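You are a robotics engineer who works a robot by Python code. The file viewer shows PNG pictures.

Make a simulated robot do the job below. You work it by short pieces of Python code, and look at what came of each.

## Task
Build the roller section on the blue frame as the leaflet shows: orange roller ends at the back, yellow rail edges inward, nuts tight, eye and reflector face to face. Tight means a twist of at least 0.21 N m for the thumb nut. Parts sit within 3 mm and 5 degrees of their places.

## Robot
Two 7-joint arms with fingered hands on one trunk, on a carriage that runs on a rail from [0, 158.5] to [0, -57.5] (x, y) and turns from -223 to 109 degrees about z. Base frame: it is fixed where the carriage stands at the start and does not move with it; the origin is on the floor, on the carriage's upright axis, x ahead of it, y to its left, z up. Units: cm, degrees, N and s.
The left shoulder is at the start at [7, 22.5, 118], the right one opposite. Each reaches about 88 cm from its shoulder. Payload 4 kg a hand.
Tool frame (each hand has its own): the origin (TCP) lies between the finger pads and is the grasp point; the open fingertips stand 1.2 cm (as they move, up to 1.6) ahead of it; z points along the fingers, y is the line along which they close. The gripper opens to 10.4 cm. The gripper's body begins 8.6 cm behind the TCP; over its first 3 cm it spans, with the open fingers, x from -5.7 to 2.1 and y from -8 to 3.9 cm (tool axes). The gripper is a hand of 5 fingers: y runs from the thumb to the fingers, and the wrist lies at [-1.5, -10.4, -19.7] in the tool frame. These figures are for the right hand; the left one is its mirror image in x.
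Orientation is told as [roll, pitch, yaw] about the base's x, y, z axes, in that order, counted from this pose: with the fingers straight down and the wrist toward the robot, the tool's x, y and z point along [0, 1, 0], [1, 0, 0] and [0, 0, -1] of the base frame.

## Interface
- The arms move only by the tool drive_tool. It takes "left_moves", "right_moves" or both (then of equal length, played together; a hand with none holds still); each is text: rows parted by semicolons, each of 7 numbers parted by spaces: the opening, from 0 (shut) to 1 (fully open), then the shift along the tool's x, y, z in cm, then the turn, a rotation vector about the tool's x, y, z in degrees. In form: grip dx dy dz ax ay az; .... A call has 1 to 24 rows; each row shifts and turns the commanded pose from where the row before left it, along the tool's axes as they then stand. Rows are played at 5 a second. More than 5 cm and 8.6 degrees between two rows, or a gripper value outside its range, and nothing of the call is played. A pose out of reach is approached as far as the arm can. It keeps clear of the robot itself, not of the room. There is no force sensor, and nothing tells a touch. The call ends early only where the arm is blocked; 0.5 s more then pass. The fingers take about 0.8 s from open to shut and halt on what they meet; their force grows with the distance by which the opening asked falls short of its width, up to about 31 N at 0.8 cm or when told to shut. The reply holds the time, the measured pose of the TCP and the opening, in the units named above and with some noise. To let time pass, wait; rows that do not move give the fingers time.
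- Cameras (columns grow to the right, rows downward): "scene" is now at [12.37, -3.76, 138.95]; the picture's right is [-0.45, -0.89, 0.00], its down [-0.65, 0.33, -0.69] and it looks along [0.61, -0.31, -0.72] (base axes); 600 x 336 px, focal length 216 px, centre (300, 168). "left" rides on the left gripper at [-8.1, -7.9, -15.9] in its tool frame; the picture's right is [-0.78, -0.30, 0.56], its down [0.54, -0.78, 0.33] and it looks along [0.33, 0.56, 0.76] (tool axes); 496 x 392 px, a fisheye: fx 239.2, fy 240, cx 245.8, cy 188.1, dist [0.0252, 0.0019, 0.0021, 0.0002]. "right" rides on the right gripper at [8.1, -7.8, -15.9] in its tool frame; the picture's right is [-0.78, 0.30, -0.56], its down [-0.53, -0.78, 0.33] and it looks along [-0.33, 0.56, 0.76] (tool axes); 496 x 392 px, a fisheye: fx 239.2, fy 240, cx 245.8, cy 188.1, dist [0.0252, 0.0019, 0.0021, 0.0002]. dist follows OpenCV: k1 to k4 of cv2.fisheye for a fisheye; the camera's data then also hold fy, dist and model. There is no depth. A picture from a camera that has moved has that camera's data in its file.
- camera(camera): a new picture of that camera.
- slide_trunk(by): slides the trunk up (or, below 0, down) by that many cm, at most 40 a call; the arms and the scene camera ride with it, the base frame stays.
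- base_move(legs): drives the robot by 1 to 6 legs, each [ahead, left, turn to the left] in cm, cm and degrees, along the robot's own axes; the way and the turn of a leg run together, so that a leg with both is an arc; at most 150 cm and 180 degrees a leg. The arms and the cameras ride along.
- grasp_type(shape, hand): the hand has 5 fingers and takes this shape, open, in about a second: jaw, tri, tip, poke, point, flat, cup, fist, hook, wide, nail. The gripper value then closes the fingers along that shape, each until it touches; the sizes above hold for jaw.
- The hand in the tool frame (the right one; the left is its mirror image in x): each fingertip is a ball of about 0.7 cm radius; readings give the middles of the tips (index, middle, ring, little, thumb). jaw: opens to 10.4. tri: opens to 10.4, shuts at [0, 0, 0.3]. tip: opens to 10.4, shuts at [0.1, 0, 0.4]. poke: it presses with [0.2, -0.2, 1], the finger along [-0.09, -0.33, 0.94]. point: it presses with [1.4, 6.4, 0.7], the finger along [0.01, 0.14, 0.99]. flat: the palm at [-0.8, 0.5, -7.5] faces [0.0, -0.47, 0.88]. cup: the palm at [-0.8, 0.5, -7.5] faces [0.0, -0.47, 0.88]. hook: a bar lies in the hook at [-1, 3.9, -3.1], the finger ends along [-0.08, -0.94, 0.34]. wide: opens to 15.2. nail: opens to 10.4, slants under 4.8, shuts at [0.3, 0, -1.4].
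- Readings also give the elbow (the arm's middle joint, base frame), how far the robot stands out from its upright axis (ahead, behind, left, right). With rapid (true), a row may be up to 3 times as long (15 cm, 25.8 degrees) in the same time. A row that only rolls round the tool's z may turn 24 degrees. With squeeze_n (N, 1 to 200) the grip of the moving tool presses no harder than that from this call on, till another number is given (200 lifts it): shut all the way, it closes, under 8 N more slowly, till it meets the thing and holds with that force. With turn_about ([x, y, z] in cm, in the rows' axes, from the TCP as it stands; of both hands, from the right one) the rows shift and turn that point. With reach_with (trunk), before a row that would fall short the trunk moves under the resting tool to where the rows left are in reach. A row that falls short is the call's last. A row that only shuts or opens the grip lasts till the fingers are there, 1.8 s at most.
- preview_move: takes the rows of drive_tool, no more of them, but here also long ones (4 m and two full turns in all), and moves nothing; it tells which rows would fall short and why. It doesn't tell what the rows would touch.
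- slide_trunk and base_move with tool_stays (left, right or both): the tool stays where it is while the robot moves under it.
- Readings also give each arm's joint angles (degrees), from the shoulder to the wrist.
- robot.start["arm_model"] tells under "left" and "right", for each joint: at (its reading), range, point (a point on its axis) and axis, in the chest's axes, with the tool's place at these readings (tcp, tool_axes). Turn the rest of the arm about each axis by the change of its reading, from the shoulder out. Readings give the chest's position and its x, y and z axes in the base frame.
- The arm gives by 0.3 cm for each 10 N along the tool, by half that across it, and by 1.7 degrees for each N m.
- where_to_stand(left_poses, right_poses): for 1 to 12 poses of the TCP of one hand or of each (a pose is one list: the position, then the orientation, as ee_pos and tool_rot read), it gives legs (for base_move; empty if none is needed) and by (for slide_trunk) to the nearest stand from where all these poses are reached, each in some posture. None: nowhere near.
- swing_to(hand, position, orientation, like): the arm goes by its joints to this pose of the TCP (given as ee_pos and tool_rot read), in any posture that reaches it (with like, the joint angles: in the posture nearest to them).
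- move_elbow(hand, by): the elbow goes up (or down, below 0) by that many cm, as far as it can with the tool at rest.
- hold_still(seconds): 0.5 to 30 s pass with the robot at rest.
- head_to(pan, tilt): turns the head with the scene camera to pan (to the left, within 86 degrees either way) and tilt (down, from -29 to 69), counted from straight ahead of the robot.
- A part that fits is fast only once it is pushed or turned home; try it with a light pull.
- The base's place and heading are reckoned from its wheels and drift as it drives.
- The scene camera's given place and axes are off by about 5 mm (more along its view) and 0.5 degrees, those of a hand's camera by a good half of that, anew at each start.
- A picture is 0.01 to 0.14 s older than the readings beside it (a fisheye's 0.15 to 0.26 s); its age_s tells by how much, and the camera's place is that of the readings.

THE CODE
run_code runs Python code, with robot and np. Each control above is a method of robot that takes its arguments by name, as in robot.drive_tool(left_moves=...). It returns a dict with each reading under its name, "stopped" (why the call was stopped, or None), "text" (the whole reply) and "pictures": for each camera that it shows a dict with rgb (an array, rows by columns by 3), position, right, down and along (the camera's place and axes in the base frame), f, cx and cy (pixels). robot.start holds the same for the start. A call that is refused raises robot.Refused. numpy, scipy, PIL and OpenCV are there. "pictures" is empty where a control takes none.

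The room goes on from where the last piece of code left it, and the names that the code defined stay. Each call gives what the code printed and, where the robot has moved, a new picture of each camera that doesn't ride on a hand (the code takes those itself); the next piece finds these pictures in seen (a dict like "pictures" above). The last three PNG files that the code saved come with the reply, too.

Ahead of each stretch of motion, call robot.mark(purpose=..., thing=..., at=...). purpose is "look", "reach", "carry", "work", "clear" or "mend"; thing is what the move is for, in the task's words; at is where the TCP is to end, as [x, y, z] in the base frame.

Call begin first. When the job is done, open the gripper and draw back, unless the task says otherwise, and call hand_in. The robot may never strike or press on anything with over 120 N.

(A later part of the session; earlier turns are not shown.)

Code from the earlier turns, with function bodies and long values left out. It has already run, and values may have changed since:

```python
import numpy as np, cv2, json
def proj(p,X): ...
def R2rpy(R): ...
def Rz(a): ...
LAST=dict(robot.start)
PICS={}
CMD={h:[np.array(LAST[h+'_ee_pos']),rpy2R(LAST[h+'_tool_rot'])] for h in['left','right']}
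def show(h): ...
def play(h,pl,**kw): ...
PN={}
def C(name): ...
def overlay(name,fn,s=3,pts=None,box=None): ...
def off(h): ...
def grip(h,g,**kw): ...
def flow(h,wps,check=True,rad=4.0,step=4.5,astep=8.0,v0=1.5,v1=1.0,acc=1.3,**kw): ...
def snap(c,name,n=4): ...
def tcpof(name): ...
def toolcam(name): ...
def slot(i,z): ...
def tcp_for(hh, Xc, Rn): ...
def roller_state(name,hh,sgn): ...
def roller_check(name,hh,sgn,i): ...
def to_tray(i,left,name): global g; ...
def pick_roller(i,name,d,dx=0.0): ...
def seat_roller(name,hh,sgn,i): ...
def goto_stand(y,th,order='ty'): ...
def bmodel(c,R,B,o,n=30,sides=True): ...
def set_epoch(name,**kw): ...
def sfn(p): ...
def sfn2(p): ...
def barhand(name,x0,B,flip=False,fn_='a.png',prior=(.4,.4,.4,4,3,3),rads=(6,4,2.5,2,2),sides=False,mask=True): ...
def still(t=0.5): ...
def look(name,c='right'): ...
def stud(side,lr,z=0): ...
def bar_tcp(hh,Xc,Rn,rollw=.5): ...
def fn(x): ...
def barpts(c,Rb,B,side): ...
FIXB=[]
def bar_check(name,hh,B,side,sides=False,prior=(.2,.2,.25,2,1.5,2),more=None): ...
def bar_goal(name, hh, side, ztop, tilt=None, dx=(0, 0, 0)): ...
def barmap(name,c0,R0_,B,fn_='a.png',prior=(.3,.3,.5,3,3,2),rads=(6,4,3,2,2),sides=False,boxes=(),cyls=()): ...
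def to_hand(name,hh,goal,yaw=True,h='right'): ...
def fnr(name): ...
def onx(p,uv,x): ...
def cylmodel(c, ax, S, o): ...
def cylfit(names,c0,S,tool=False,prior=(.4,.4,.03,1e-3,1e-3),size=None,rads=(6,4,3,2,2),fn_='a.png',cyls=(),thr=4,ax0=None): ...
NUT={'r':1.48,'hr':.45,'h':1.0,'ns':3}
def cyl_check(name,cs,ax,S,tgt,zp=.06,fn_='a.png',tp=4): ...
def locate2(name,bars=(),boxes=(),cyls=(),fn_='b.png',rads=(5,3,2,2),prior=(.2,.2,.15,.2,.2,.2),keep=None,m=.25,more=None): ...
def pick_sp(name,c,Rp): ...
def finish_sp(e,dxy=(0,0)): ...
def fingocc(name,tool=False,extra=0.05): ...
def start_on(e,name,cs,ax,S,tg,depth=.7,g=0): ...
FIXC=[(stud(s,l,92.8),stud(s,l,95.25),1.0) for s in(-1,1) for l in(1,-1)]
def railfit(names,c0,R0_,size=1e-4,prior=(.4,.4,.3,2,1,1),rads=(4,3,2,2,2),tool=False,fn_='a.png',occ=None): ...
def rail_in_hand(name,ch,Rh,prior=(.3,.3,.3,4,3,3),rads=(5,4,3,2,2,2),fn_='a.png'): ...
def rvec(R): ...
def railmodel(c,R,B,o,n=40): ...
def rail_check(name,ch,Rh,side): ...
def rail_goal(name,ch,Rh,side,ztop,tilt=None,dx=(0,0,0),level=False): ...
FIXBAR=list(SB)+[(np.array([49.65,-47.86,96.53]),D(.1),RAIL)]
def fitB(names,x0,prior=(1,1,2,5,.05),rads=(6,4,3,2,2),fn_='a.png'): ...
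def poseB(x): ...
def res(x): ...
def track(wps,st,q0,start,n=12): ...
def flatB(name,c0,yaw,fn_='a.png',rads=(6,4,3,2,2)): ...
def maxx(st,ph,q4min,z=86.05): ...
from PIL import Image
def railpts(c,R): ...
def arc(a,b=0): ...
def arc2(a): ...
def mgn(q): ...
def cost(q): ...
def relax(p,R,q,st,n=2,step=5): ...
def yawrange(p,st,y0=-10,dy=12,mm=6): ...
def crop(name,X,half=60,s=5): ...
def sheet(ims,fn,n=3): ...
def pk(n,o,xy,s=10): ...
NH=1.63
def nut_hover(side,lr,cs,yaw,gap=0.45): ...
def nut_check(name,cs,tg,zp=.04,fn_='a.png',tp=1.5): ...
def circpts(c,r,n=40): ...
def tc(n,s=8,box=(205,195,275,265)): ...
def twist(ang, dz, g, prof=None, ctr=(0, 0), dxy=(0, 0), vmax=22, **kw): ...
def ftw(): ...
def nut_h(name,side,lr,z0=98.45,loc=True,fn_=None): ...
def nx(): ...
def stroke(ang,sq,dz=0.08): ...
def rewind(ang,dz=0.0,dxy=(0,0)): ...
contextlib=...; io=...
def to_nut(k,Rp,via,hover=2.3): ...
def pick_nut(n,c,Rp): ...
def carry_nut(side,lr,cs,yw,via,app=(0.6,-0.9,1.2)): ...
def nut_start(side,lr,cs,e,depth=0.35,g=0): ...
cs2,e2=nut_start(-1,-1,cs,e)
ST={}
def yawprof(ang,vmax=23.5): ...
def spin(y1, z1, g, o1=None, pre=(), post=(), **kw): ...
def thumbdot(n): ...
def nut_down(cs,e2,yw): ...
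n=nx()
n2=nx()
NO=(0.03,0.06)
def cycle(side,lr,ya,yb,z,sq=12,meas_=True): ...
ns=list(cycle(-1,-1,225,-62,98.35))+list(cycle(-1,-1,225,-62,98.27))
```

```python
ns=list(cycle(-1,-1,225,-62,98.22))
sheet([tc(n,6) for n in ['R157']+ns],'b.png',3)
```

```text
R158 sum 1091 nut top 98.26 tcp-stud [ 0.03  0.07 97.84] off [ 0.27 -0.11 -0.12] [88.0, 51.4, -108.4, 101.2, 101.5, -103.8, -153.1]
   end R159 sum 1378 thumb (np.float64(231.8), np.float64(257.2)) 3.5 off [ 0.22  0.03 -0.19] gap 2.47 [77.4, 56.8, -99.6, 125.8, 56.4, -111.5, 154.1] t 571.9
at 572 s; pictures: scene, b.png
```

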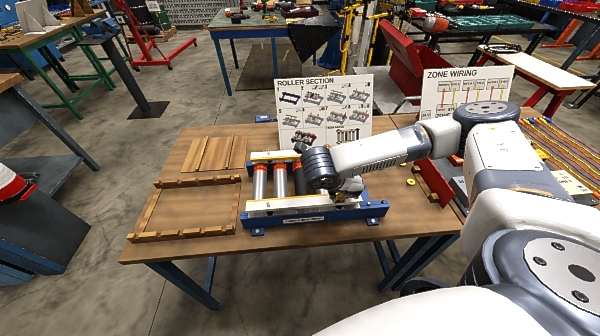

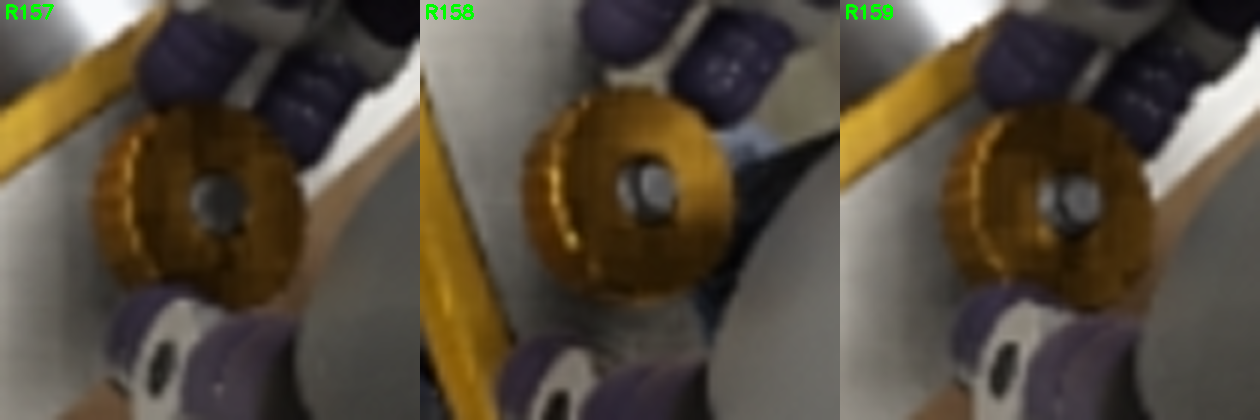

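```python
def wr(): return round(float((LAST['right_tool_rot'][2]-R2rpy(CMD['right'][1])[2]+180)%360-180),2)
def seat(ya,ymin,z,step=22,thr=3.2,first=None):
    if ya is not None:
        spin(ya,z,0.37,o1=NO,pre=(0.37,))
        grip('right',0,squeeze_n=30)
    n=nx(); snap('right',n); u0=ST['u0']=thumbdot(n)[0] if ya is not None else ST['u0']; ns=[n]; print(n,'start',thumbdot(n),ftw(),wr())
    while ST['y']-step>=ymin:
        spin(ST['y']-(first or step),z,0); first=None; n=nx(); snap('right',n); ns.append(n); d=thumbdot(n)[0]-u0
        print(n,'y',ST['y'],'sum',ST['sum'],'thumb d %.1f'%d,'ftw',ftw()[0],'thumb x',LAST['right_fingertips'][4][0],'lag',wr(),'off',off('right').round(2))
        if d>thr or LAST['right_fingertips'][4][0]<-0.35: break
    return ns
ns=seat(170,-62,98.2)
sheet([tc(n,5) for n in ns],'b.png',4)
```

```text
R160 start (np.float64(231.8), np.float64(251.8)) (0.2, [[0.81, 2.08, 0.39], [-0.95, 2.01, 0.37], [-0.08, -1.59, 0.28]]) 0.33
R161 y 148 sum 1400 thumb d -0.3 ftw -2.0 thumb x 0.04 lag 0.23 off [ 0.34 -0.08 -0.38]
R162 y 126 sum 1422 thumb d -6.8 ftw -2.0 thumb x 0.04 lag 0.33 off [ 0.36 -0.27 -0.27]
R163 y 104 sum 1444 thumb d -0.3 ftw -2.4 thumb x 0.04 lag 0.53 off [ 0.09 -0.32 -0.28]
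R164 y 82 sum 1466 thumb d 1.0 ftw 1.3 thumb x -0.22 lag 0.43 off [ 0.1  -0.31 -0.16]
R165 y 60 sum 1488 thumb d 3.4 ftw 6.3 thumb x -0.41 lag 0.33 off [ 0.06 -0.34 -0.27]
at 583 s; pictures: scene, b.png
```

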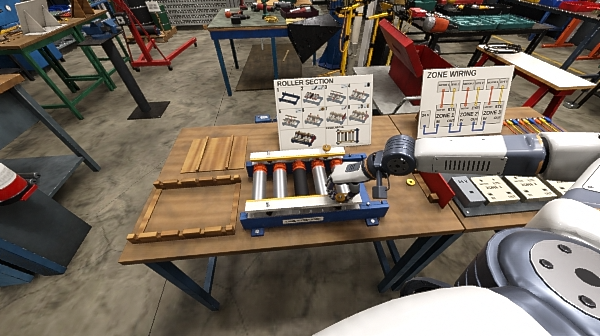

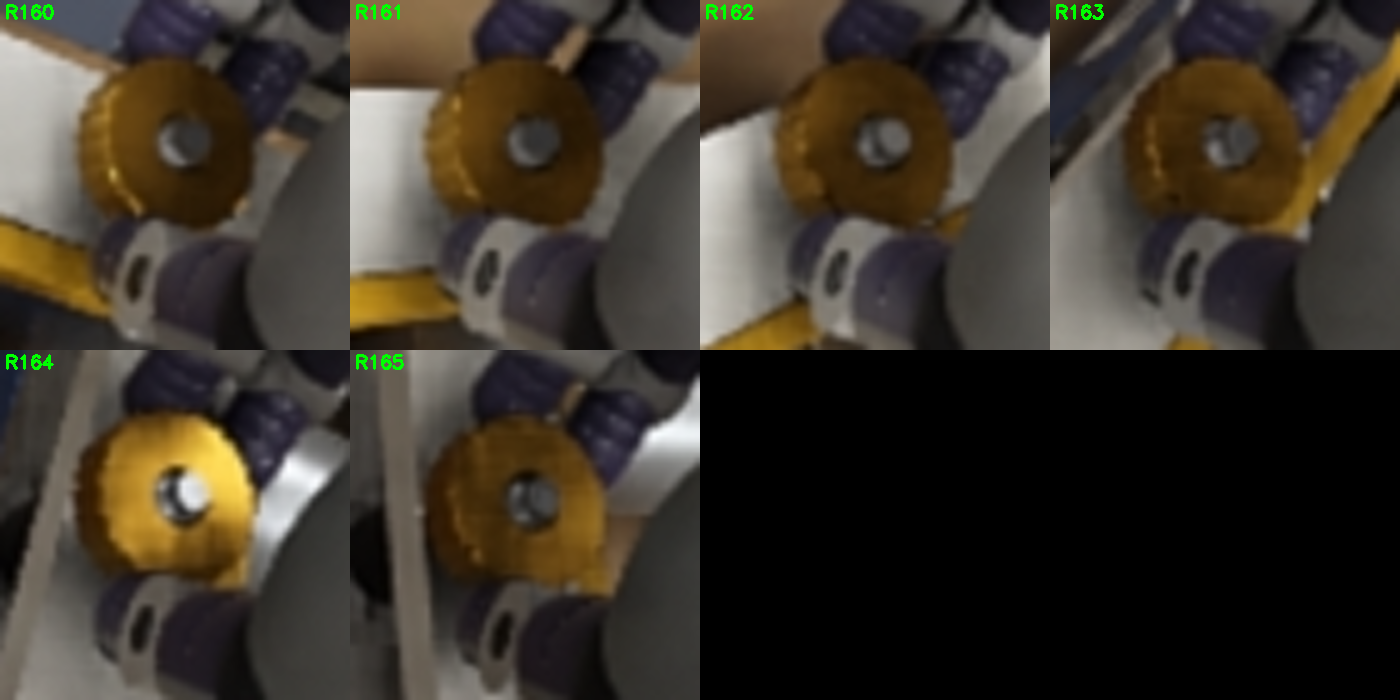

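```python
def camyaw(n,side,lr):
    s=stud(side,lr,98.15)
    with contextlib.redirect_stdout(io.StringIO()):
        PN.pop(n,None); locate2(n,FIXBAR,FIXB,FIXC+[(s,s-[0,0,NH],NUT['r'])],fn_=None,prior=(.3,.3,.2,.4,.4,.6))
    t,R=tcpof(n); rd=PICS[n]['read']; cm=PICS[n]['cmd']['right']; w=lambda a:(a+180)%360-180
    print(n,'read-cmd %.2f'%w(rd['right_tool_rot'][2]-R2rpy(cm[1])[2]),'cam-cmd %.2f'%w(R2rpy(R)[2]-R2rpy(cm[1])[2]),'tilt',R2rpy(R)[:2].round(2),'pos',(t-stud(side,lr,0)).round(2),'q',rd['right_joint angles'],'thumb',thumbdot(n),np.array(rd['right_fingertips'])[[0,1,4]].tolist())
a=nx(); snap('right',a); camyaw(a,-1,-1)
spin(ST['y']-10,98.2,0); b=nx(); look(b); camyaw(b,-1,-1)
sheet([tc(n,7) for n in (a,b)],'b.png',2)
```

```text
R166 read-cmd 0.33 cam-cmd 1.11 tilt [0.07 0.02] pos [ 0.07 -0.31 97.8 ] q [80.9, 89.1, -105.7, 125.7, 73.9, -33.2, 1.5] thumb (np.float64(235.2), np.float64(251.8)) [[0.87, 1.94, 0.27], [-0.89, 1.85, 0.28], [-0.41, -1.7, 0.31]]
R167 read-cmd 0.33 cam-cmd 0.36 tilt [0.16 0.23] pos [ 0.12 -0.39 97.86] q [79.7, 89.4, -105.4, 128.7, 59.0, -35.2, 23.1] thumb (np.float64(232.5), np.float64(251.5)) [[0.93, 2.03, 0.34], [-0.99, 1.66, 0.33], [-0.09, -1.68, 0.39]]
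at 585 s; pictures: scene, b.png
```

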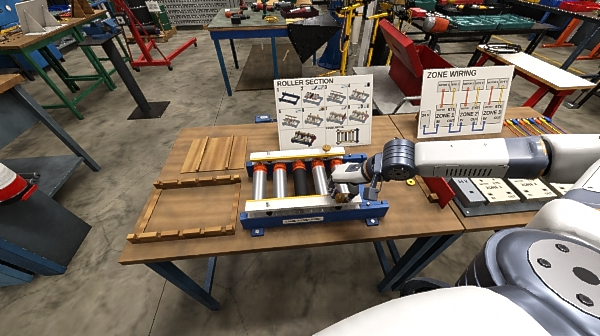

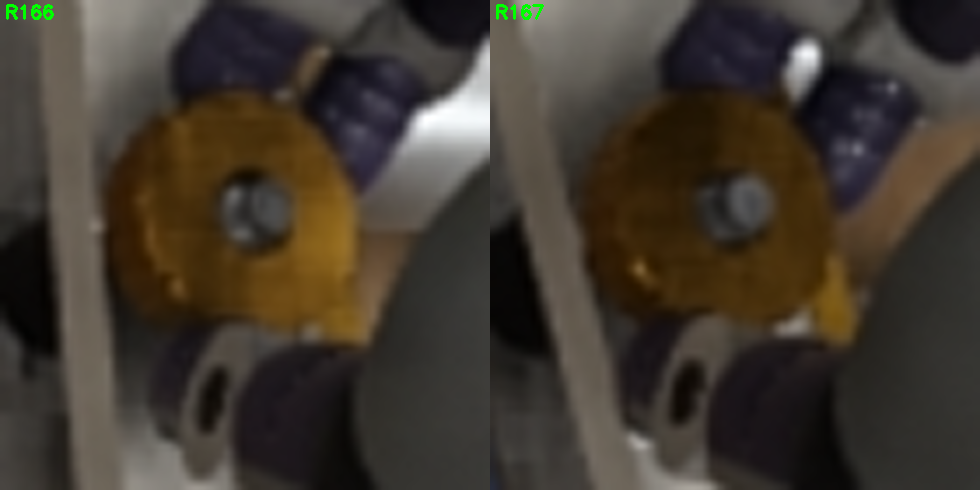

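```python
def knurl(n,z0=-0.2):
    with contextlib.redirect_stdout(io.StringIO()):
        cs_,_=cylfit(n,[0.03,0.05,z0],NUT,tool=True,prior=(.3,.3,.1,.3,.3),rads=(4,3,2,2),fn_=None)
    p=toolcam(n); img=PICS[n]['rgb'].astype(np.float32)
    th=np.radians(np.arange(-100,30,0.5)); hs=np.linspace(-0.25,1.15,29)
    X=np.array([[cs_+[(1.45+min(h,0))*np.cos(t),(1.45+min(h,0))*np.sin(t),max(h,0)] for t in th] for h in hs]).reshape(-1,3)
    uv=proj(p,X).reshape(len(hs),len(th),2).astype(np.float32)
    return np.degrees(th),cv2.remap(img,uv[...,0],uv[...,1],cv2.INTER_CUBIC)
def knurl2(n,z0=-0.2):
    with contextlib.redirect_stdout(io.StringIO()):
        cs_,_=cylfit(n,[0.03,0.05,z0],NUT,tool=True,prior=(.3,.3,.1,.3,.3),rads=(4,3,2,2),fn_=None)
    p=toolcam(n); img=PICS[n]['rgb'].astype(np.float32)
    th=np.radians(np.arange(-70,50,0.5)); hs=np.linspace(-0.25,1.15,29)
    X=np.array([[cs_+[(1.45+min(h,0))*np.cos(t),(1.45+min(h,0))*np.sin(t),max(h,0)] for t in th] for h in hs]).reshape(-1,3)
    uv=proj(p,X).reshape(len(hs),len(th),2).astype(np.float32)
    return np.degrees(th),cv2.remap(img,uv[...,0],uv[...,1],cv2.INTER_CUBIC)
rowsI=[]
for n in ['R152','R153','R158','R159']+['R%d'%i for i in range(160,168)]:
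    th,im=knurl2(n); g=np.log(im.mean(2).clip(3)); g=g-cv2.GaussianBlur(g,(0,0),14,sigmaY=0.5); s=g[8:20].mean(0)
    Ns=np.arange(12,45); A=np.array([np.sum(s*np.hanning(len(s))*np.exp(-1j*N*np.radians(th))) for N in Ns]); j=np.abs(A).argmax()
    print(n,'N',Ns[j],round(abs(A[j]),2),'yaw',PICS[n]['read']['right_tool_rot'][2],'A24 %.2f %.0f'%(abs(A[12]),np.degrees(np.angle(A[12]))))
    v=np.clip(128+g*500,0,255).astype(np.uint8); v=cv2.resize(v,None,fx=4,fy=3,interpolation=cv2.INTER_CUBIC); v=np.dstack([v]*3).copy(); cv2.putText(v,n,(3,14),0,.5,(0,255,0),1); rowsI.append(v)
Image.fromarray(np.vstack(rowsI)).save('a.png')
```

```text
R152 N 24 3.71 yaw -134.8 A24 3.71 47
R153 N 22 3.67 yaw -62.1 A24 3.14 153
R158 N 23 3.41 yaw -135.0 A24 3.28 -3
R159 N 23 4.26 yaw -61.9 A24 4.10 144
R160 N 21 3.0 yaw 170.3 A24 2.64 -125
R161 N 14 2.63 yaw 148.2 A24 2.28 -130
R162 N 14 3.57 yaw 126.3 A24 2.10 -7
R163 N 29 1.83 yaw 104.5 A24 0.28 21
R164 N 15 2.49 yaw 82.4 A24 1.98 -42
R165 N 22 1.93 yaw 60.3 A24 1.58 137
R166 N 22 2.23 yaw 60.3 A24 1.80 140
R167 N 19 2.72 yaw 50.3 A24 1.82 53
at 585 s; pictures: a.png
```

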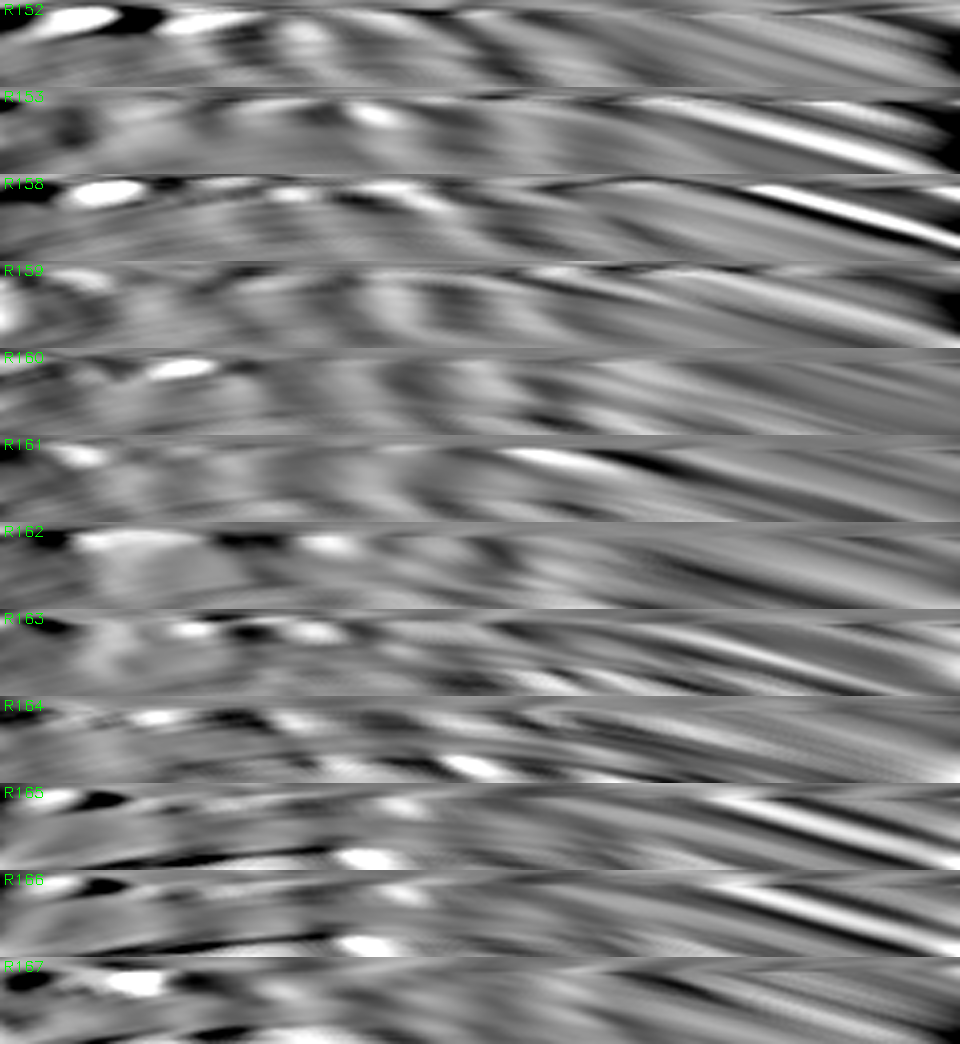

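```python
spin(-10,98.42,0.37,pre=(0.37,)); a=nx(); look(a); camyaw(a,-1,-1); print(off('right').round(2))
nut_h(a,-1,-1,98.15,loc=False)
sheet([tc(n,7) for n in (a,)],'b.png',1)
```

```text
R168 read-cmd 0.33 cam-cmd 0.35 tilt [-0.11 -0.25] pos [ 0.14  0.07 98.19] q [80.2, 73.6, -107.9, 138.0, 30.3, -83.2, 107.1] thumb (np.float64(227.8), np.float64(261.8)) [[0.95, 2.62, 0.36], [-0.84, 2.6, 0.37], [0.0, -2.72, 0.26]]
[ 0.29 -0.06 -0.16]
cyl top [ 49.65 -58.63  98.02] bottom [ 49.65 -58.63  97.06] tilt [-0.  0.] n 56 res 0.44
at 588 s; pictures: scene, b.png
```

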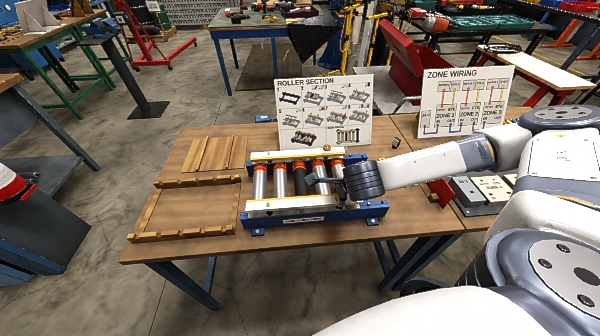

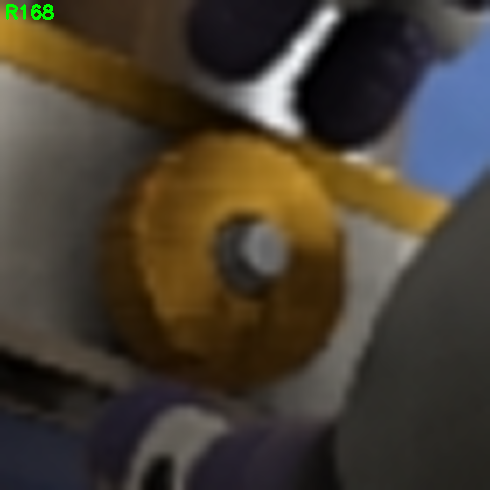

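```python
ST['C']=ST['C']+[-0.15,-0.03]
spin(-12,98.28,0.34,post=(0,),squeeze_n=30); ks=[nx()]; look(ks[0]); camyaw(ks[0],-1,-1)
for i in range(3):
    spin(ST['y']-12,98.28,0); ks.append(nx()); look(ks[-1]); camyaw(ks[-1],-1,-1)
    if LAST['right_fingertips'][4][0]<-0.52: break
def knurlsheet(ns,fn='a.png'):
    rowsI=[]
    for n in ns:
        th,im=knurl2(n,-0.05); g=np.log(im.mean(2).clip(3)); g=g-cv2.GaussianBlur(g,(0,0),14,sigmaY=0.5); s=g[7:20].mean(0)[20:160]
        A=np.sum(s*np.hanning(len(s))*np.exp(-1j*24*np.radians(th[20:160]))); print(n,'knurl amp %.2f phase %.1f deg'%(abs(A),np.degrees(np.angle(A))/24))
        v=np.clip(128+g*500,0,255).astype(np.uint8); v=cv2.resize(v,None,fx=4,fy=3,interpolation=cv2.INTER_CUBIC); v=np.dstack([v]*3).copy(); cv2.putText(v,n,(3,14),0,.5,(0,255,0),1); rowsI.append(v)
    Image.fromarray(np.vstack(rowsI)).save(fn)
knurlsheet(ks)
sheet([tc(n,6) for n in ks],'b.png',4)
```

```text
R169 read-cmd 0.23 cam-cmd 0.40 tilt [-0.06 -0.24] pos [-0.01  0.02 98.12] q [79.8, 72.8, -107.6, 137.9, 30.6, -85.0, 109.3] thumb (np.float64(229.2), np.float64(255.0)) [[0.9, 1.62, 0.4], [-0.79, 1.7, 0.44], [0.07, -1.98, 0.31]]
R170 read-cmd 0.23 cam-cmd 0.30 tilt [ 0.14 -0.16] pos [-0.04  0.13 98.03] q [80.0, 67.9, -107.2, 136.4, 35.1, -93.5, 121.3] thumb (np.float64(232.8), np.float64(255.5)) [[1.09, 1.51, 0.36], [-1.2, 1.71, 0.44], [-0.31, -1.85, 0.26]]
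R171 read-cmd 0.33 cam-cmd 0.46 tilt [ 0.08 -0.19] pos [ 0.    0.01 98.  ] q [78.4, 63.6, -104.3, 133.8, 41.0, -101.3, 131.8] thumb (np.float64(233.5), np.float64(254.5)) [[0.91, 1.63, 0.36], [-1.35, 1.57, 0.21], [-0.27, -1.81, 0.14]]
R172 read-cmd 0.33 cam-cmd 0.35 tilt [-0.29  0.09] pos [-0.28 -0.33 98.04] q [79.8, 60.4, -104.1, 130.7, 48.9, -106.2, 142.4] thumb (np.float64(229.2), np.float64(253.0)) [[0.53, 1.74, 0.41], [-0.81, 1.46, 0.25], [0.12, -2.04, 0.29]]
R169 knurl amp 2.80 phase -1.4 deg
R170 knurl amp 1.63 phase 7.5 deg
R171 knurl amp 2.65 phase -3.6 deg
R172 knurl amp 1.87 phase 4.9 deg
at 594 s; pictures: scene, a.png, b.png
```

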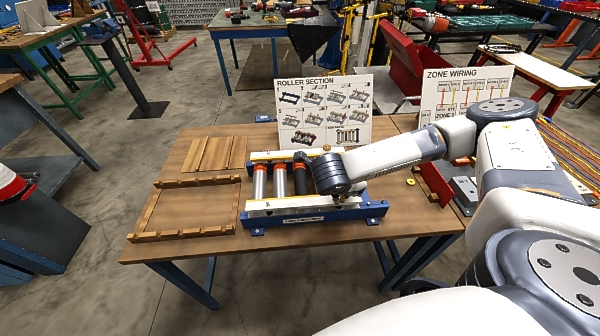

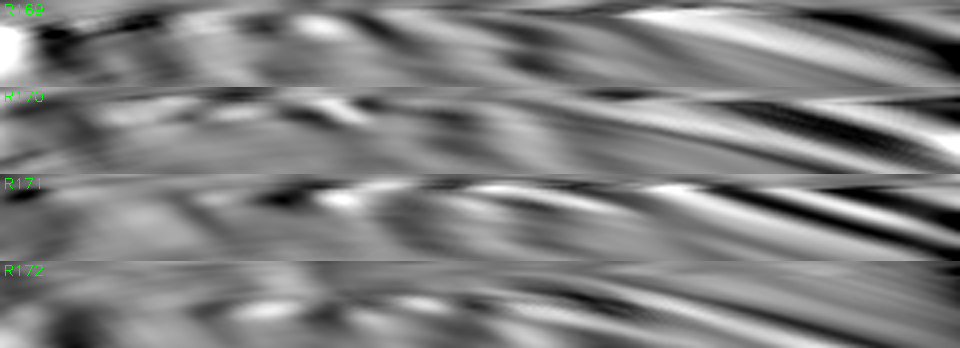

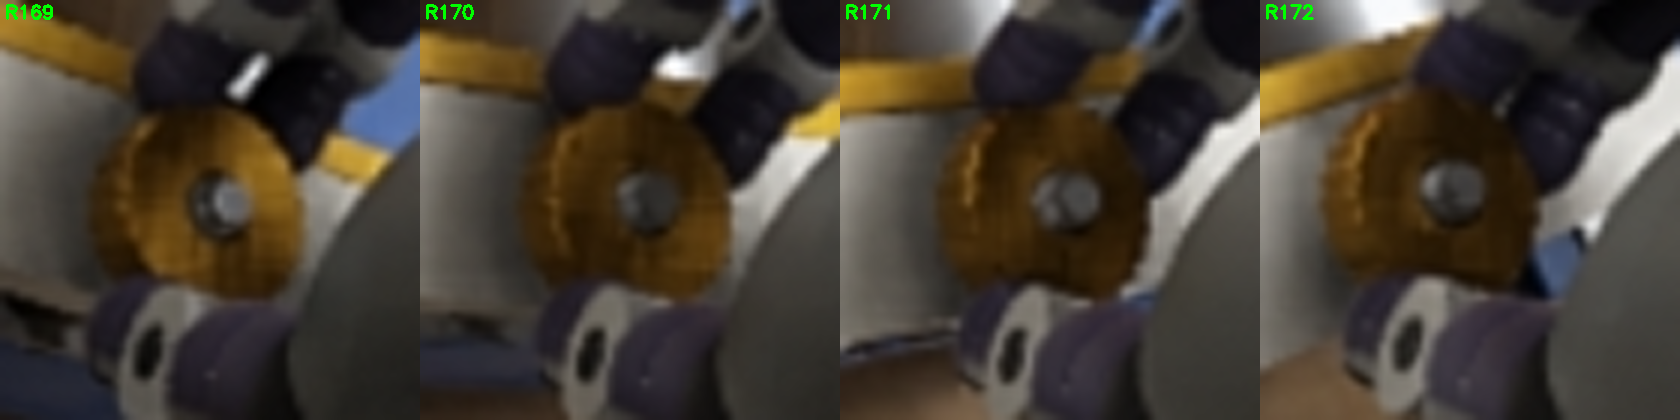

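```python
s=stud(1,-1,96.56); u,v=proj(C('R146'),s+[0,0,1]).astype(int); print(u,v)
overlay('R146','a.png',20,{'a':circpts(s,0.8),'b':circpts(s+[0,0,1.6],1.46),'c':circpts(s+[0,0,.64],1.46)},(u-22,max(v-20,0),u+22,v+22))
overlay('R146','b.png',20,{},(u-22,max(v-20,0),u+22,v+22))
for n in ['R%d'%i for i in list(range(118,146))+list(range(147,173))]:
    rd=PICS[n]['read']; t=np.array(rd['right_fingertips']); print(n,'yaw %4.0f'%rd['right_tool_rot'][2],'gap',rd['right_finger_gap'],t[0].tolist(),t[1].tolist(),t[4].tolist(),t[2].tolist())
```

```text
310 23
R118 yaw   70 gap 2.23 [0.91, 1.96, 0.43] [-0.84, 1.87, 0.42] [0.0, -1.91, 0.26] [-2.51, -0.61, -6.36]
R119 yaw   90 gap 2.39 [0.93, 1.92, 0.25] [-0.84, 1.87, 0.42] [0.0, -1.91, 0.26] [-2.48, -0.52, -6.49]
R120 yaw   90 gap 2.4 [0.93, 1.92, 0.25] [-0.84, 1.87, 0.42] [0.0, -1.91, 0.26] [-2.48, -0.52, -6.49]
R121 yaw   90 gap 2.36 [0.91, 1.82, 0.48] [-0.84, 1.87, 0.42] [0.0, -1.91, 0.26] [-2.48, -0.52, -6.49]
R122 yaw   90 gap 2.34 [0.9, 1.84, 0.43] [-0.98, 1.86, 0.37] [0.0, -1.91, 0.26] [-2.48, -0.52, -6.49]
R123 yaw   90 gap 2.33 [0.9, 1.84, 0.43] [-1.02, 1.82, 0.45] [0.0, -1.91, 0.26] [-2.48, -0.52, -6.49]
R124 yaw -110 gap 2.36 [0.9, 1.84, 0.43] [-1.05, 1.7, 0.25] [0.1, -2.0, 0.31] [-2.42, -0.46, -6.56]
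R125 yaw   85 gap 3.81 [0.79, 2.6, 0.44] [-0.95, 2.58, 0.38] [0.0, -2.69, 0.25] [-2.51, -0.66, -5.58]
R126 yaw -100 gap 2.09 [0.93, 1.79, 0.34] [-0.88, 1.75, 0.42] [0.07, -1.91, 0.24] [-2.51, -0.48, -6.63]
R127 yaw   90 gap 3.8 [0.89, 2.58, 0.36] [-0.84, 2.64, 0.39] [0.05, -2.83, 0.32] [-2.36, -0.7, -5.46]
R128 yaw -100 gap 1.99 [1.02, 1.62, 0.37] [-0.83, 1.7, 0.39] [0.07, -2.04, 0.26] [-2.46, -0.49, -6.47]
R129 yaw   90 gap 3.85 [0.9, 2.65, 0.51] [-0.93, 2.66, 0.42] [-0.06, -2.8, 0.31] [-2.51, -0.67, -5.46]
R130 yaw -100 gap 1.81 [0.85, 1.61, 0.44] [-0.96, 1.69, 0.35] [-0.01, -2.05, 0.34] [-2.5, -0.47, -6.49]
R131 yaw   90 gap 3.8 [0.83, 2.72, 0.35] [-0.84, 2.66, 0.36] [-0.06, -2.72, 0.29] [-2.46, -0.66, -5.51]
R132 yaw -100 gap 1.94 [1.01, 1.43, 0.38] [-0.86, 1.74, 0.28] [0.19, -2.01, 0.32] [-2.49, -0.47, -6.56]
R133 yaw   90 gap 3.94 [0.88, 2.74, 0.31] [-0.76, 2.58, 0.44] [0.0, -2.77, 0.36] [-2.45, -0.68, -5.6]
R134 yaw -100 gap 2.06 [0.9, 1.64, 0.43] [-0.88, 1.73, 0.37] [0.22, -1.89, 0.26] [-2.45, -0.53, -6.42]
R135 yaw   90 gap 3.8 [0.82, 2.72, 0.41] [-0.94, 2.57, 0.37] [-0.04, -2.74, 0.26] [-2.61, -0.69, -5.46]
R136 yaw -100 gap 2.07 [0.88, 1.7, 0.38] [-0.9, 1.81, 0.33] [0.02, -1.85, 0.39] [-2.48, -0.4, -6.64]
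R137 yaw   90 gap 3.79 [0.85, 2.7, 0.46] [-0.91, 2.6, 0.5] [-0.02, -2.86, 0.39] [-2.49, -0.62, -5.7]
R138 yaw   90 gap 2.1 [0.98, 1.66, 0.46] [-1.05, 1.92, 0.32] [0.03, -1.88, 0.31] [-2.47, -0.49, -6.6]
R139 yaw   45 gap 2.11 [0.96, 1.55, 0.43] [-0.92, 1.89, 0.45] [0.06, -1.89, 0.27] [-2.41, -0.39, -6.56]
R140 yaw -100 gap 2.04 [1.06, 1.7, 0.39] [-0.96, 1.76, 0.25] [-0.17, -1.92, 0.3] [-2.41, -0.39, -6.56]
R141 yaw   -0 gap 3.87 [0.95, 2.59, 0.35] [-0.88, 2.61, 0.34] [0.04, -2.84, 0.29] [-2.46, -0.71, -5.61]
R142 yaw   -0 gap 1.82 [1.03, 1.69, 0.46] [-1.07, 1.65, 0.33] [0.01, -1.81, 0.38] [-2.51, -0.6, -6.38]
R143 yaw  -30 gap 1.76 [0.71, 1.8, 0.48] [-0.73, 1.88, 0.39] [-0.5, -1.78, 0.23] [-2.54, -0.4, -6.6]
R144 yaw  -60 gap 1.36 [1.08, 1.7, 0.41] [-0.89, 0.29, -0.25] [-0.95, -0.43, -0.2] [-2.54, -0.4, -6.6]
R145 yaw  -60 gap 4.31 [0.9, 2.81, 0.42] [-0.94, 2.78, 0.36] [-0.06, -2.85, 0.36] [-2.43, -0.72, -5.65]
R147 yaw   45 gap 2.42 [0.91, 1.82, 0.4] [-0.9, 1.81, 0.34] [0.06, -2.02, 0.24] [-2.49, -0.69, -6.07]
R148 yaw  160 gap 2.43 [0.79, 1.78, 0.45] [-0.9, 1.81, 0.34] [0.06, -2.02, 0.24] [-2.47, -0.52, -6.51]
R149 yaw  160 gap 2.25 [0.86, 1.78, 0.42] [-1.02, 1.78, 0.4] [0.06, -2.02, 0.24] [-2.43, -0.38, -6.65]
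R150 yaw  160 gap 2.25 [0.94, 2.0, 0.44] [-0.89, 1.72, 0.34] [0.07, -2.02, 0.29] [-2.43, -0.38, -6.65]
R151 yaw  -70 gap 2.14 [0.87, 1.73, 0.41] [-0.89, 1.72, 0.34] [-0.09, -1.97, 0.22] [-2.43, -0.38, -6.65]
R152 yaw -135 gap 3.8 [0.94, 2.72, 0.33] [-0.75, 2.58, 0.35] [0.03, -2.77, 0.28] [-2.51, -0.73, -5.54]
R153 yaw  -62 gap 2.32 [0.88, 1.8, 0.31] [-0.91, 1.83, 0.33] [-0.08, -1.87, 0.27] [-2.54, -0.49, -6.51]
R154 yaw -135 gap 3.93 [0.94, 2.62, 0.44] [-0.85, 2.63, 0.36] [-0.05, -2.68, 0.34] [-2.45, -0.69, -5.45]
R155 yaw  -62 gap 2.51 [0.97, 1.92, 0.25] [-0.92, 1.97, 0.3] [-0.1, -1.79, 0.32] [-2.5, -0.43, -6.55]
R156 yaw -135 gap 3.98 [0.84, 2.57, 0.31] [-0.97, 2.7, 0.42] [0.04, -2.68, 0.32] [-2.51, -0.69, -5.42]
R157 yaw  -62 gap 2.33 [0.97, 1.65, 0.46] [-0.9, 1.8, 0.2] [-0.15, -1.99, 0.21] [-2.53, -0.47, -6.54]
R158 yaw -135 gap 3.95 [0.97, 2.59, 0.43] [-0.9, 2.6, 0.39] [-0.01, -2.82, 0.29] [-2.49, -0.69, -5.63]
R159 yaw  -62 gap 2.47 [0.96, 1.72, 0.37] [-0.87, 2.09, 0.27] [-0.19, -1.94, 0.25] [-2.47, -0.33, -6.62]
R160 yaw  170 gap 2.21 [0.81, 2.08, 0.39] [-0.95, 2.01, 0.37] [-0.08, -1.59, 0.28] [-2.53, -0.72, -6.06]
R161 yaw  148 gap 2.06 [0.81, 2.08, 0.39] [-0.98, 1.81, 0.29] [0.04, -1.57, 0.35] [-2.47, -0.55, -6.5]
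R162 yaw  126 gap 2.06 [0.81, 2.08, 0.39] [-0.98, 1.81, 0.29] [0.04, -1.57, 0.35] [-2.47, -0.55, -6.5]
R163 yaw  104 gap 2.05 [0.81, 2.08, 0.39] [-1.03, 1.8, 0.33] [0.04, -1.57, 0.35] [-2.47, -0.55, -6.5]
R164 yaw   82 gap 2.02 [0.75, 2.0, 0.45] [-1.03, 1.8, 0.33] [-0.22, -1.56, 0.29] [-2.47, -0.55, -6.5]
R165 yaw   60 gap 1.96 [0.87, 1.94, 0.27] [-0.89, 1.85, 0.28] [-0.41, -1.7, 0.31] [-2.47, -0.55, -6.5]
R166 yaw   60 gap 1.96 [0.87, 1.94, 0.27] [-0.89, 1.85, 0.28] [-0.41, -1.7, 0.31] [-2.47, -0.55, -6.5]
R167 yaw   50 gap 1.95 [0.93, 2.03, 0.34] [-0.99, 1.66, 0.33] [-0.09, -1.68, 0.39] [-2.47, -0.55, -6.5]
R168 yaw  -10 gap 3.91 [0.95, 2.62, 0.36] [-0.84, 2.6, 0.37] [0.0, -2.72, 0.26] [-2.51, -0.66, -5.62]
R169 yaw  -12 gap 1.84 [0.9, 1.62, 0.4] [-0.79, 1.7, 0.44] [0.07, -1.98, 0.31] [-2.5, -0.45, -6.45]
R170 yaw  -24 gap 1.81 [1.09, 1.51, 0.36] [-1.2, 1.71, 0.44] [-0.31, -1.85, 0.26] [-2.5, -0.45, -6.45]
R171 yaw  -36 gap 1.81 [0.91, 1.63, 0.36] [-1.35, 1.57, 0.21] [-0.27, -1.81, 0.14] [-2.5, -0.45, -6.45]
R172 yaw  -48 gap 1.81 [0.53, 1.74, 0.41] [-0.81, 1.46, 0.25] [0.12, -2.04, 0.29] [-2.5, -0.45, -6.45]
at 594 s; pictures: a.png, b.png
```

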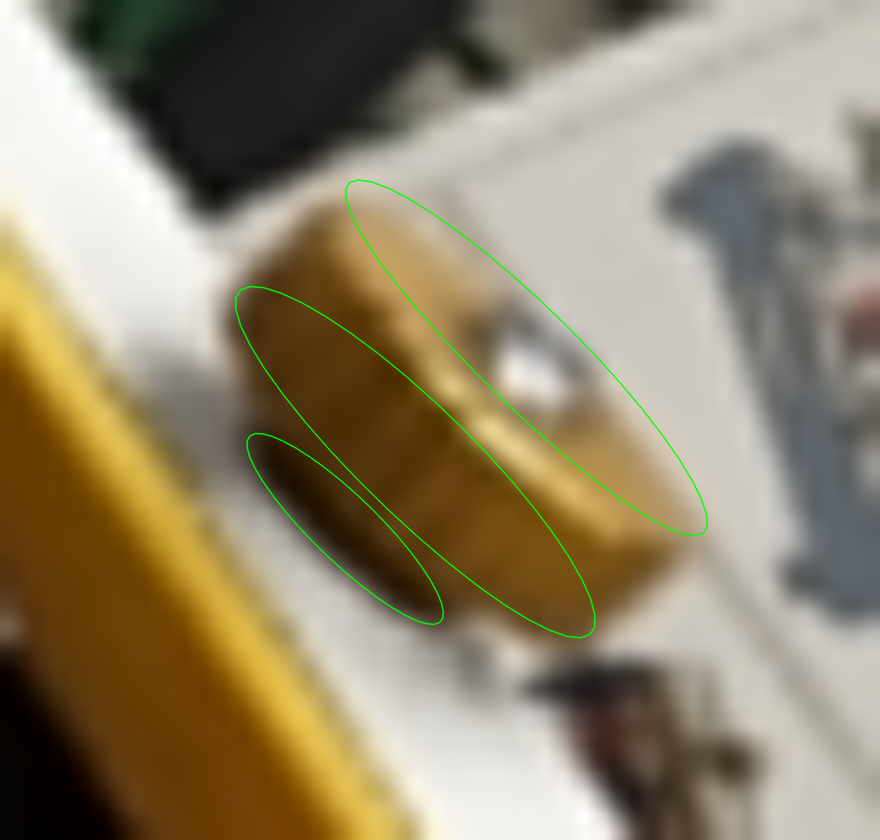

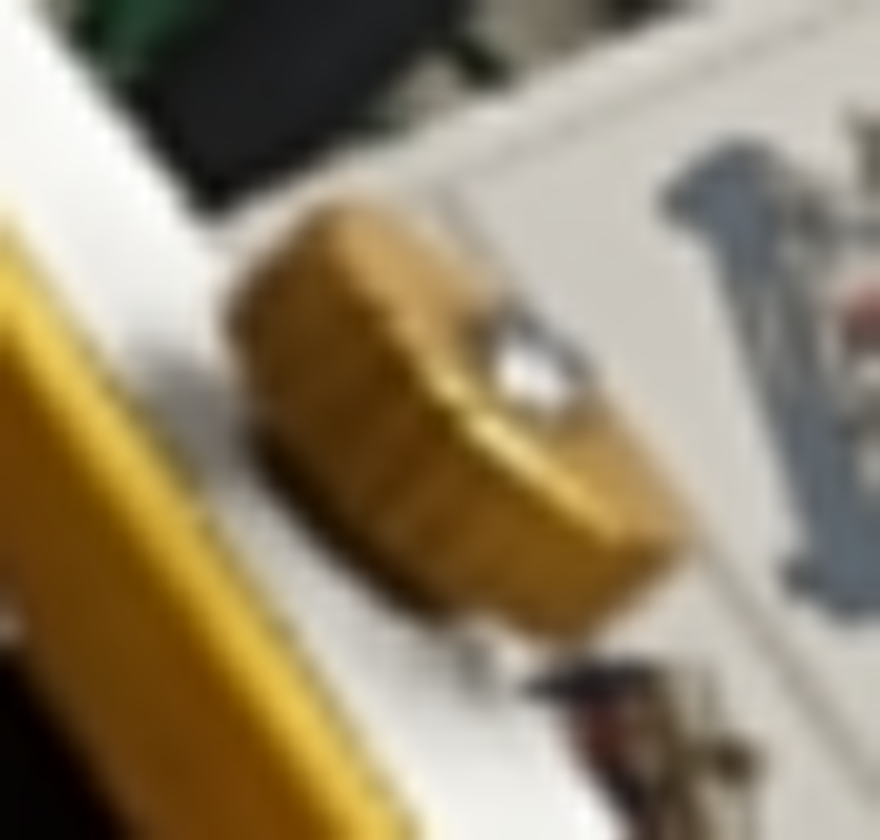

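```python
spin(-10,98.3,0.37,pre=(0.37,)); a=nx(); look(a); camyaw(a,-1,-1)
def polar(n,z0=-0.05):
    with contextlib.redirect_stdout(io.StringIO()):
        cs_,_=cylfit(n,[0.03,0.05,z0],NUT,tool=True,prior=(.3,.3,.1,.1,.1),rads=(4,3,2,2),fn_=None)
    p=toolcam(n); img=PICS[n]['rgb'].astype(np.float32); uv0=proj(p,cs_)
    ox=np.arange(-24,22,1/12.); U,V=np.meshgrid(uv0[0]+ox,uv0[1]+ox+1)
    return cv2.remap(img,U.astype(np.float32),V.astype(np.float32),cv2.INTER_LANCZOS4)
def enh(n):
    im=polar(n); g=np.log(im.mean(2).clip(3)); g=g-cv2.GaussianBlur(g,(0,0),26); v=np.clip(128+g*520,0,255).astype(np.uint8); v=np.dstack([v]*3).copy(); cv2.putText(v,n,(3,18),0,.6,(0,255,0),2); return v
sheet([enh('R168'),enh(a),enh('R159'),np.clip(polar('R168')*1.6,0,255).astype(np.uint8),np.clip(polar(a)*1.6,0,255).astype(np.uint8),enh('R158')],'a.png',3)
```

```text
R173 read-cmd 0.13 cam-cmd 0.29 tilt [-0.18 -0.08] pos [-0.07 -0.01 98.14] q [80.9, 73.6, -108.7, 138.2, 30.4, -83.3, 107.5] thumb (np.float64(227.2), np.float64(261.8)) [[0.9, 2.5, 0.44], [-0.77, 2.72, 0.36], [0.02, -2.69, 0.32]]
at 597 s; pictures: scene, a.png
```

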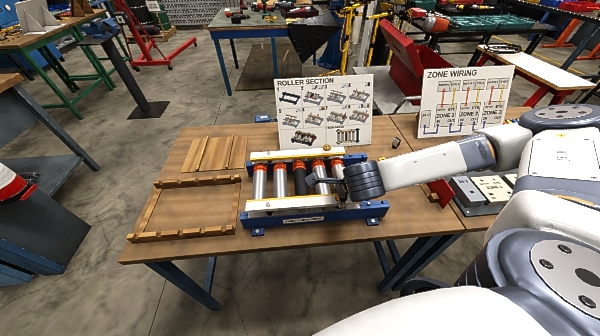

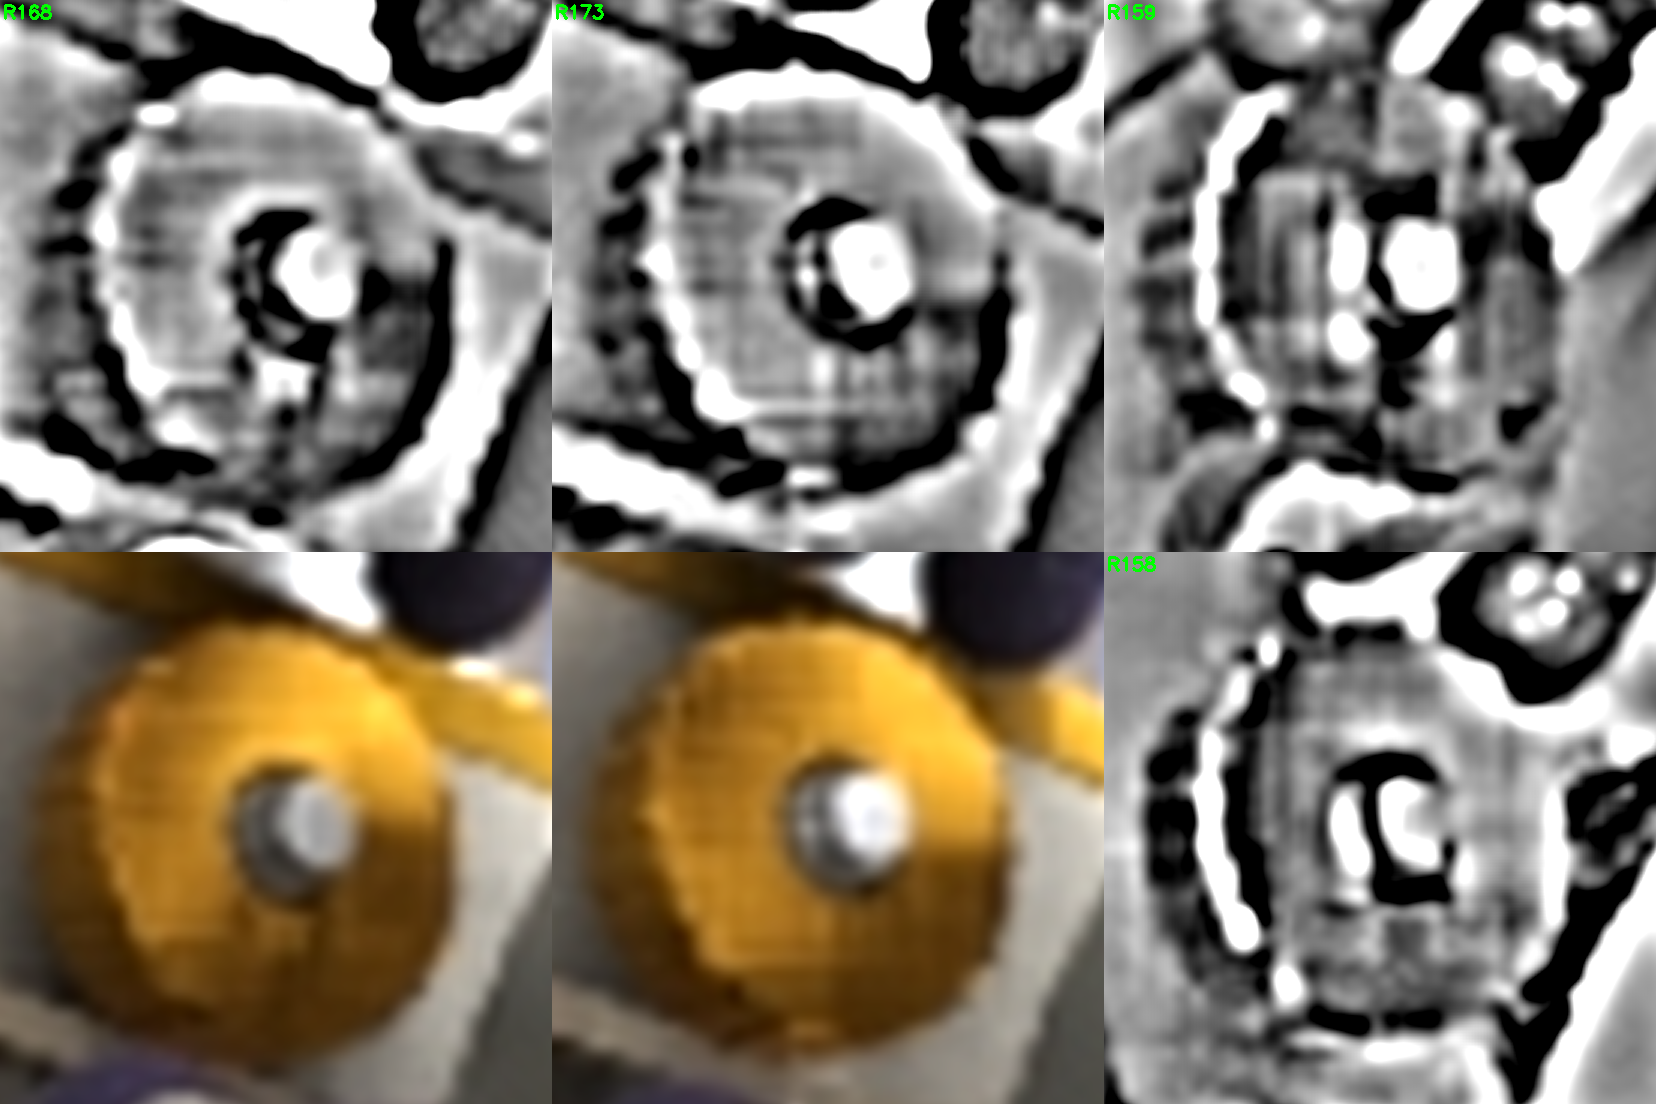

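```python
def rep(side,lr):
    n=nx(); look(n); camyaw(n,side,lr); t,R=tcpof(n); print('    stud in tool',(R.T@(stud(side,lr,t[2])-t))[:2].round(2),'off in tool',(R.T@off('right')).round(2),'chest',LAST['chest position']); return n
def shift(o,g=0,n=3):
    o0=ST['o']; o=np.array(o,float); R=CMD['right'][1]; pl=[]
    for f in np.arange(1,n+1)/n:
        oo=o0+(o-o0)*f; p=np.array([*ST['C'],0])-R@[oo[0],oo[1],0]; p[2]=ST['z']; pl.append((p,R,g))
    ST['o']=o; play('right',pl)
grip('right',0,squeeze_n=30); ks=[rep(-1,-1)]
shift((0.53,0.06)); ks.append(rep(-1,-1))
spin(-20,98.3,0); ks.append(rep(-1,-1))
sheet([tc(n,6) for n in ks],'b.png',3)
```

```text
R174 read-cmd 0.03 cam-cmd 0.13 tilt [-0.18 -0.09] pos [-0.06 -0.01 98.15] q [80.9, 73.6, -108.7, 138.2, 30.4, -83.4, 107.6] thumb (np.float64(229.5), np.float64(255.5)) [[1.0, 1.59, 0.45], [-1.0, 1.77, 0.27], [-0.03, -1.99, 0.28]]
    stud in tool [0.02 0.06] off in tool [-0.11  0.37  0.04] chest [0.0, -45.05, 129.83]
R175 read-cmd 0.53 cam-cmd 0.57 tilt [ 0.08 -0.08] pos [-0.08 -0.05 98.14] q [80.7, 74.4, -108.7, 138.4, 30.0, -82.5, 107.1] thumb (np.float64(230.0), np.float64(253.2)) [[0.89, 1.83, 0.41], [-1.03, 1.6, 0.31], [0.08, -1.89, 0.31]]
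    stud in tool [0.06 0.08] off in tool [0.49 0.26 0.2 ] chest [-0.15, -45.03, 129.82]
R176 read-cmd 0.43 cam-cmd 0.52 tilt [0.27 0.03] pos [-0.01 -0.02 98.19] q [83.0, 70.2, -110.0, 137.6, 34.0, -89.9, 117.4] thumb (np.float64(232.8), np.float64(255.8)) [[0.67, 1.73, 0.44], [-0.91, 1.66, 0.29], [-0.23, -1.89, 0.35]]
    stud in tool [ 0.02 -0.  ] off in tool [0.53 0.28 0.17] chest [0.11, -44.88, 129.44]
at 602 s; pictures: scene, b.png
```

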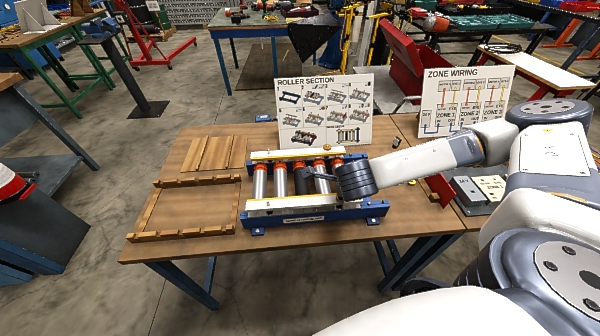

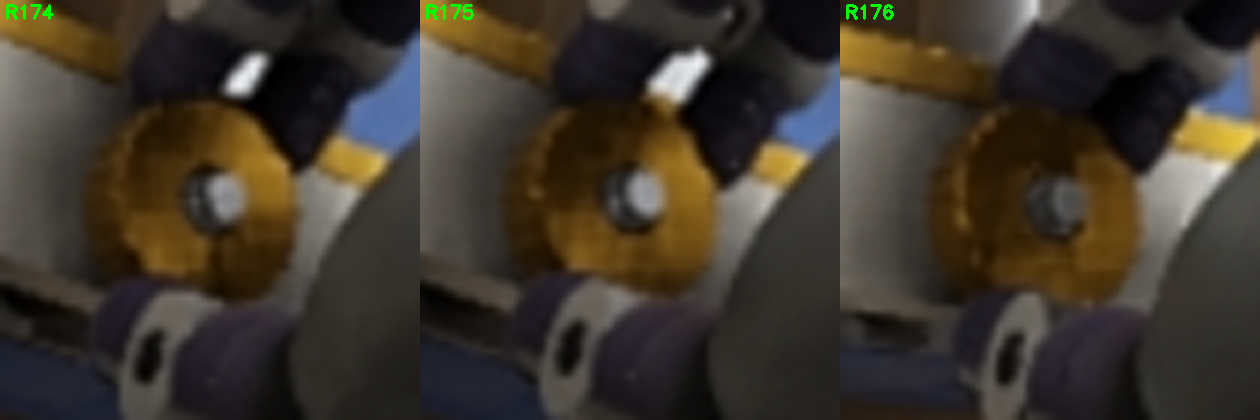

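```python
ks=[]
spin(-30,98.3,0,o1=(-0.45,0.06)); ks.append(rep(-1,-1))
for i in range(2):
    if LAST['right_fingertips'][4][0]<-0.6: break
    spin(ST['y']-10,98.3,0); ks.append(rep(-1,-1))
sheet([tc(n,6) for n in ks],'b.png',3)
```

```text
R177 read-cmd 0.03 cam-cmd 0.19 tilt [-0.44 -0.24] pos [ 0.04 -0.   98.06] q [81.7, 64.8, -107.5, 134.9, 39.6, -98.0, 126.9] thumb (np.float64(234.8), np.float64(256.0)) [[0.86, 1.49, 0.45], [-0.91, 1.66, 0.29], [-0.49, -1.9, 0.23]]
    stud in tool [-0.02 -0.03] off in tool [-0.34  0.14  0.17] chest [-0.14, -45.13, 129.53]
R178 read-cmd 0.13 cam-cmd 0.12 tilt [-0.15 -0.26] pos [ 0.97  0.09 98.03] q [80.6, 61.9, -104.7, 131.7, 44.5, -103.0, 134.8] thumb (np.float64(236.5), np.float64(250.0)) [[0.88, 0.91, 0.31], [-0.45, 1.18, 0.24], [1.16, 0.36, -0.43]]
    stud in tool [-0.69 -0.68] off in tool [0.32 0.84 0.34] chest [0.31, -45.07, 129.42]
R179 read-cmd 0.23 cam-cmd 0.32 tilt [-0.01 -0.5 ] pos [ 1.02 -0.06 98.13] q [79.4, 59.4, -102.0, 128.9, 49.8, -107.7, 142.8] thumb (np.float64(237.0), np.float64(257.8)) [[0.99, 0.9, 0.57], [-0.86, 1.18, 0.46], [1.11, 0.38, -0.34]]
    stud in tool [-0.74 -0.71] off in tool [0.34 0.89 0.13] chest [0.32, -45.1, 129.41]
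at 606 s; pictures: scene, b.png
```

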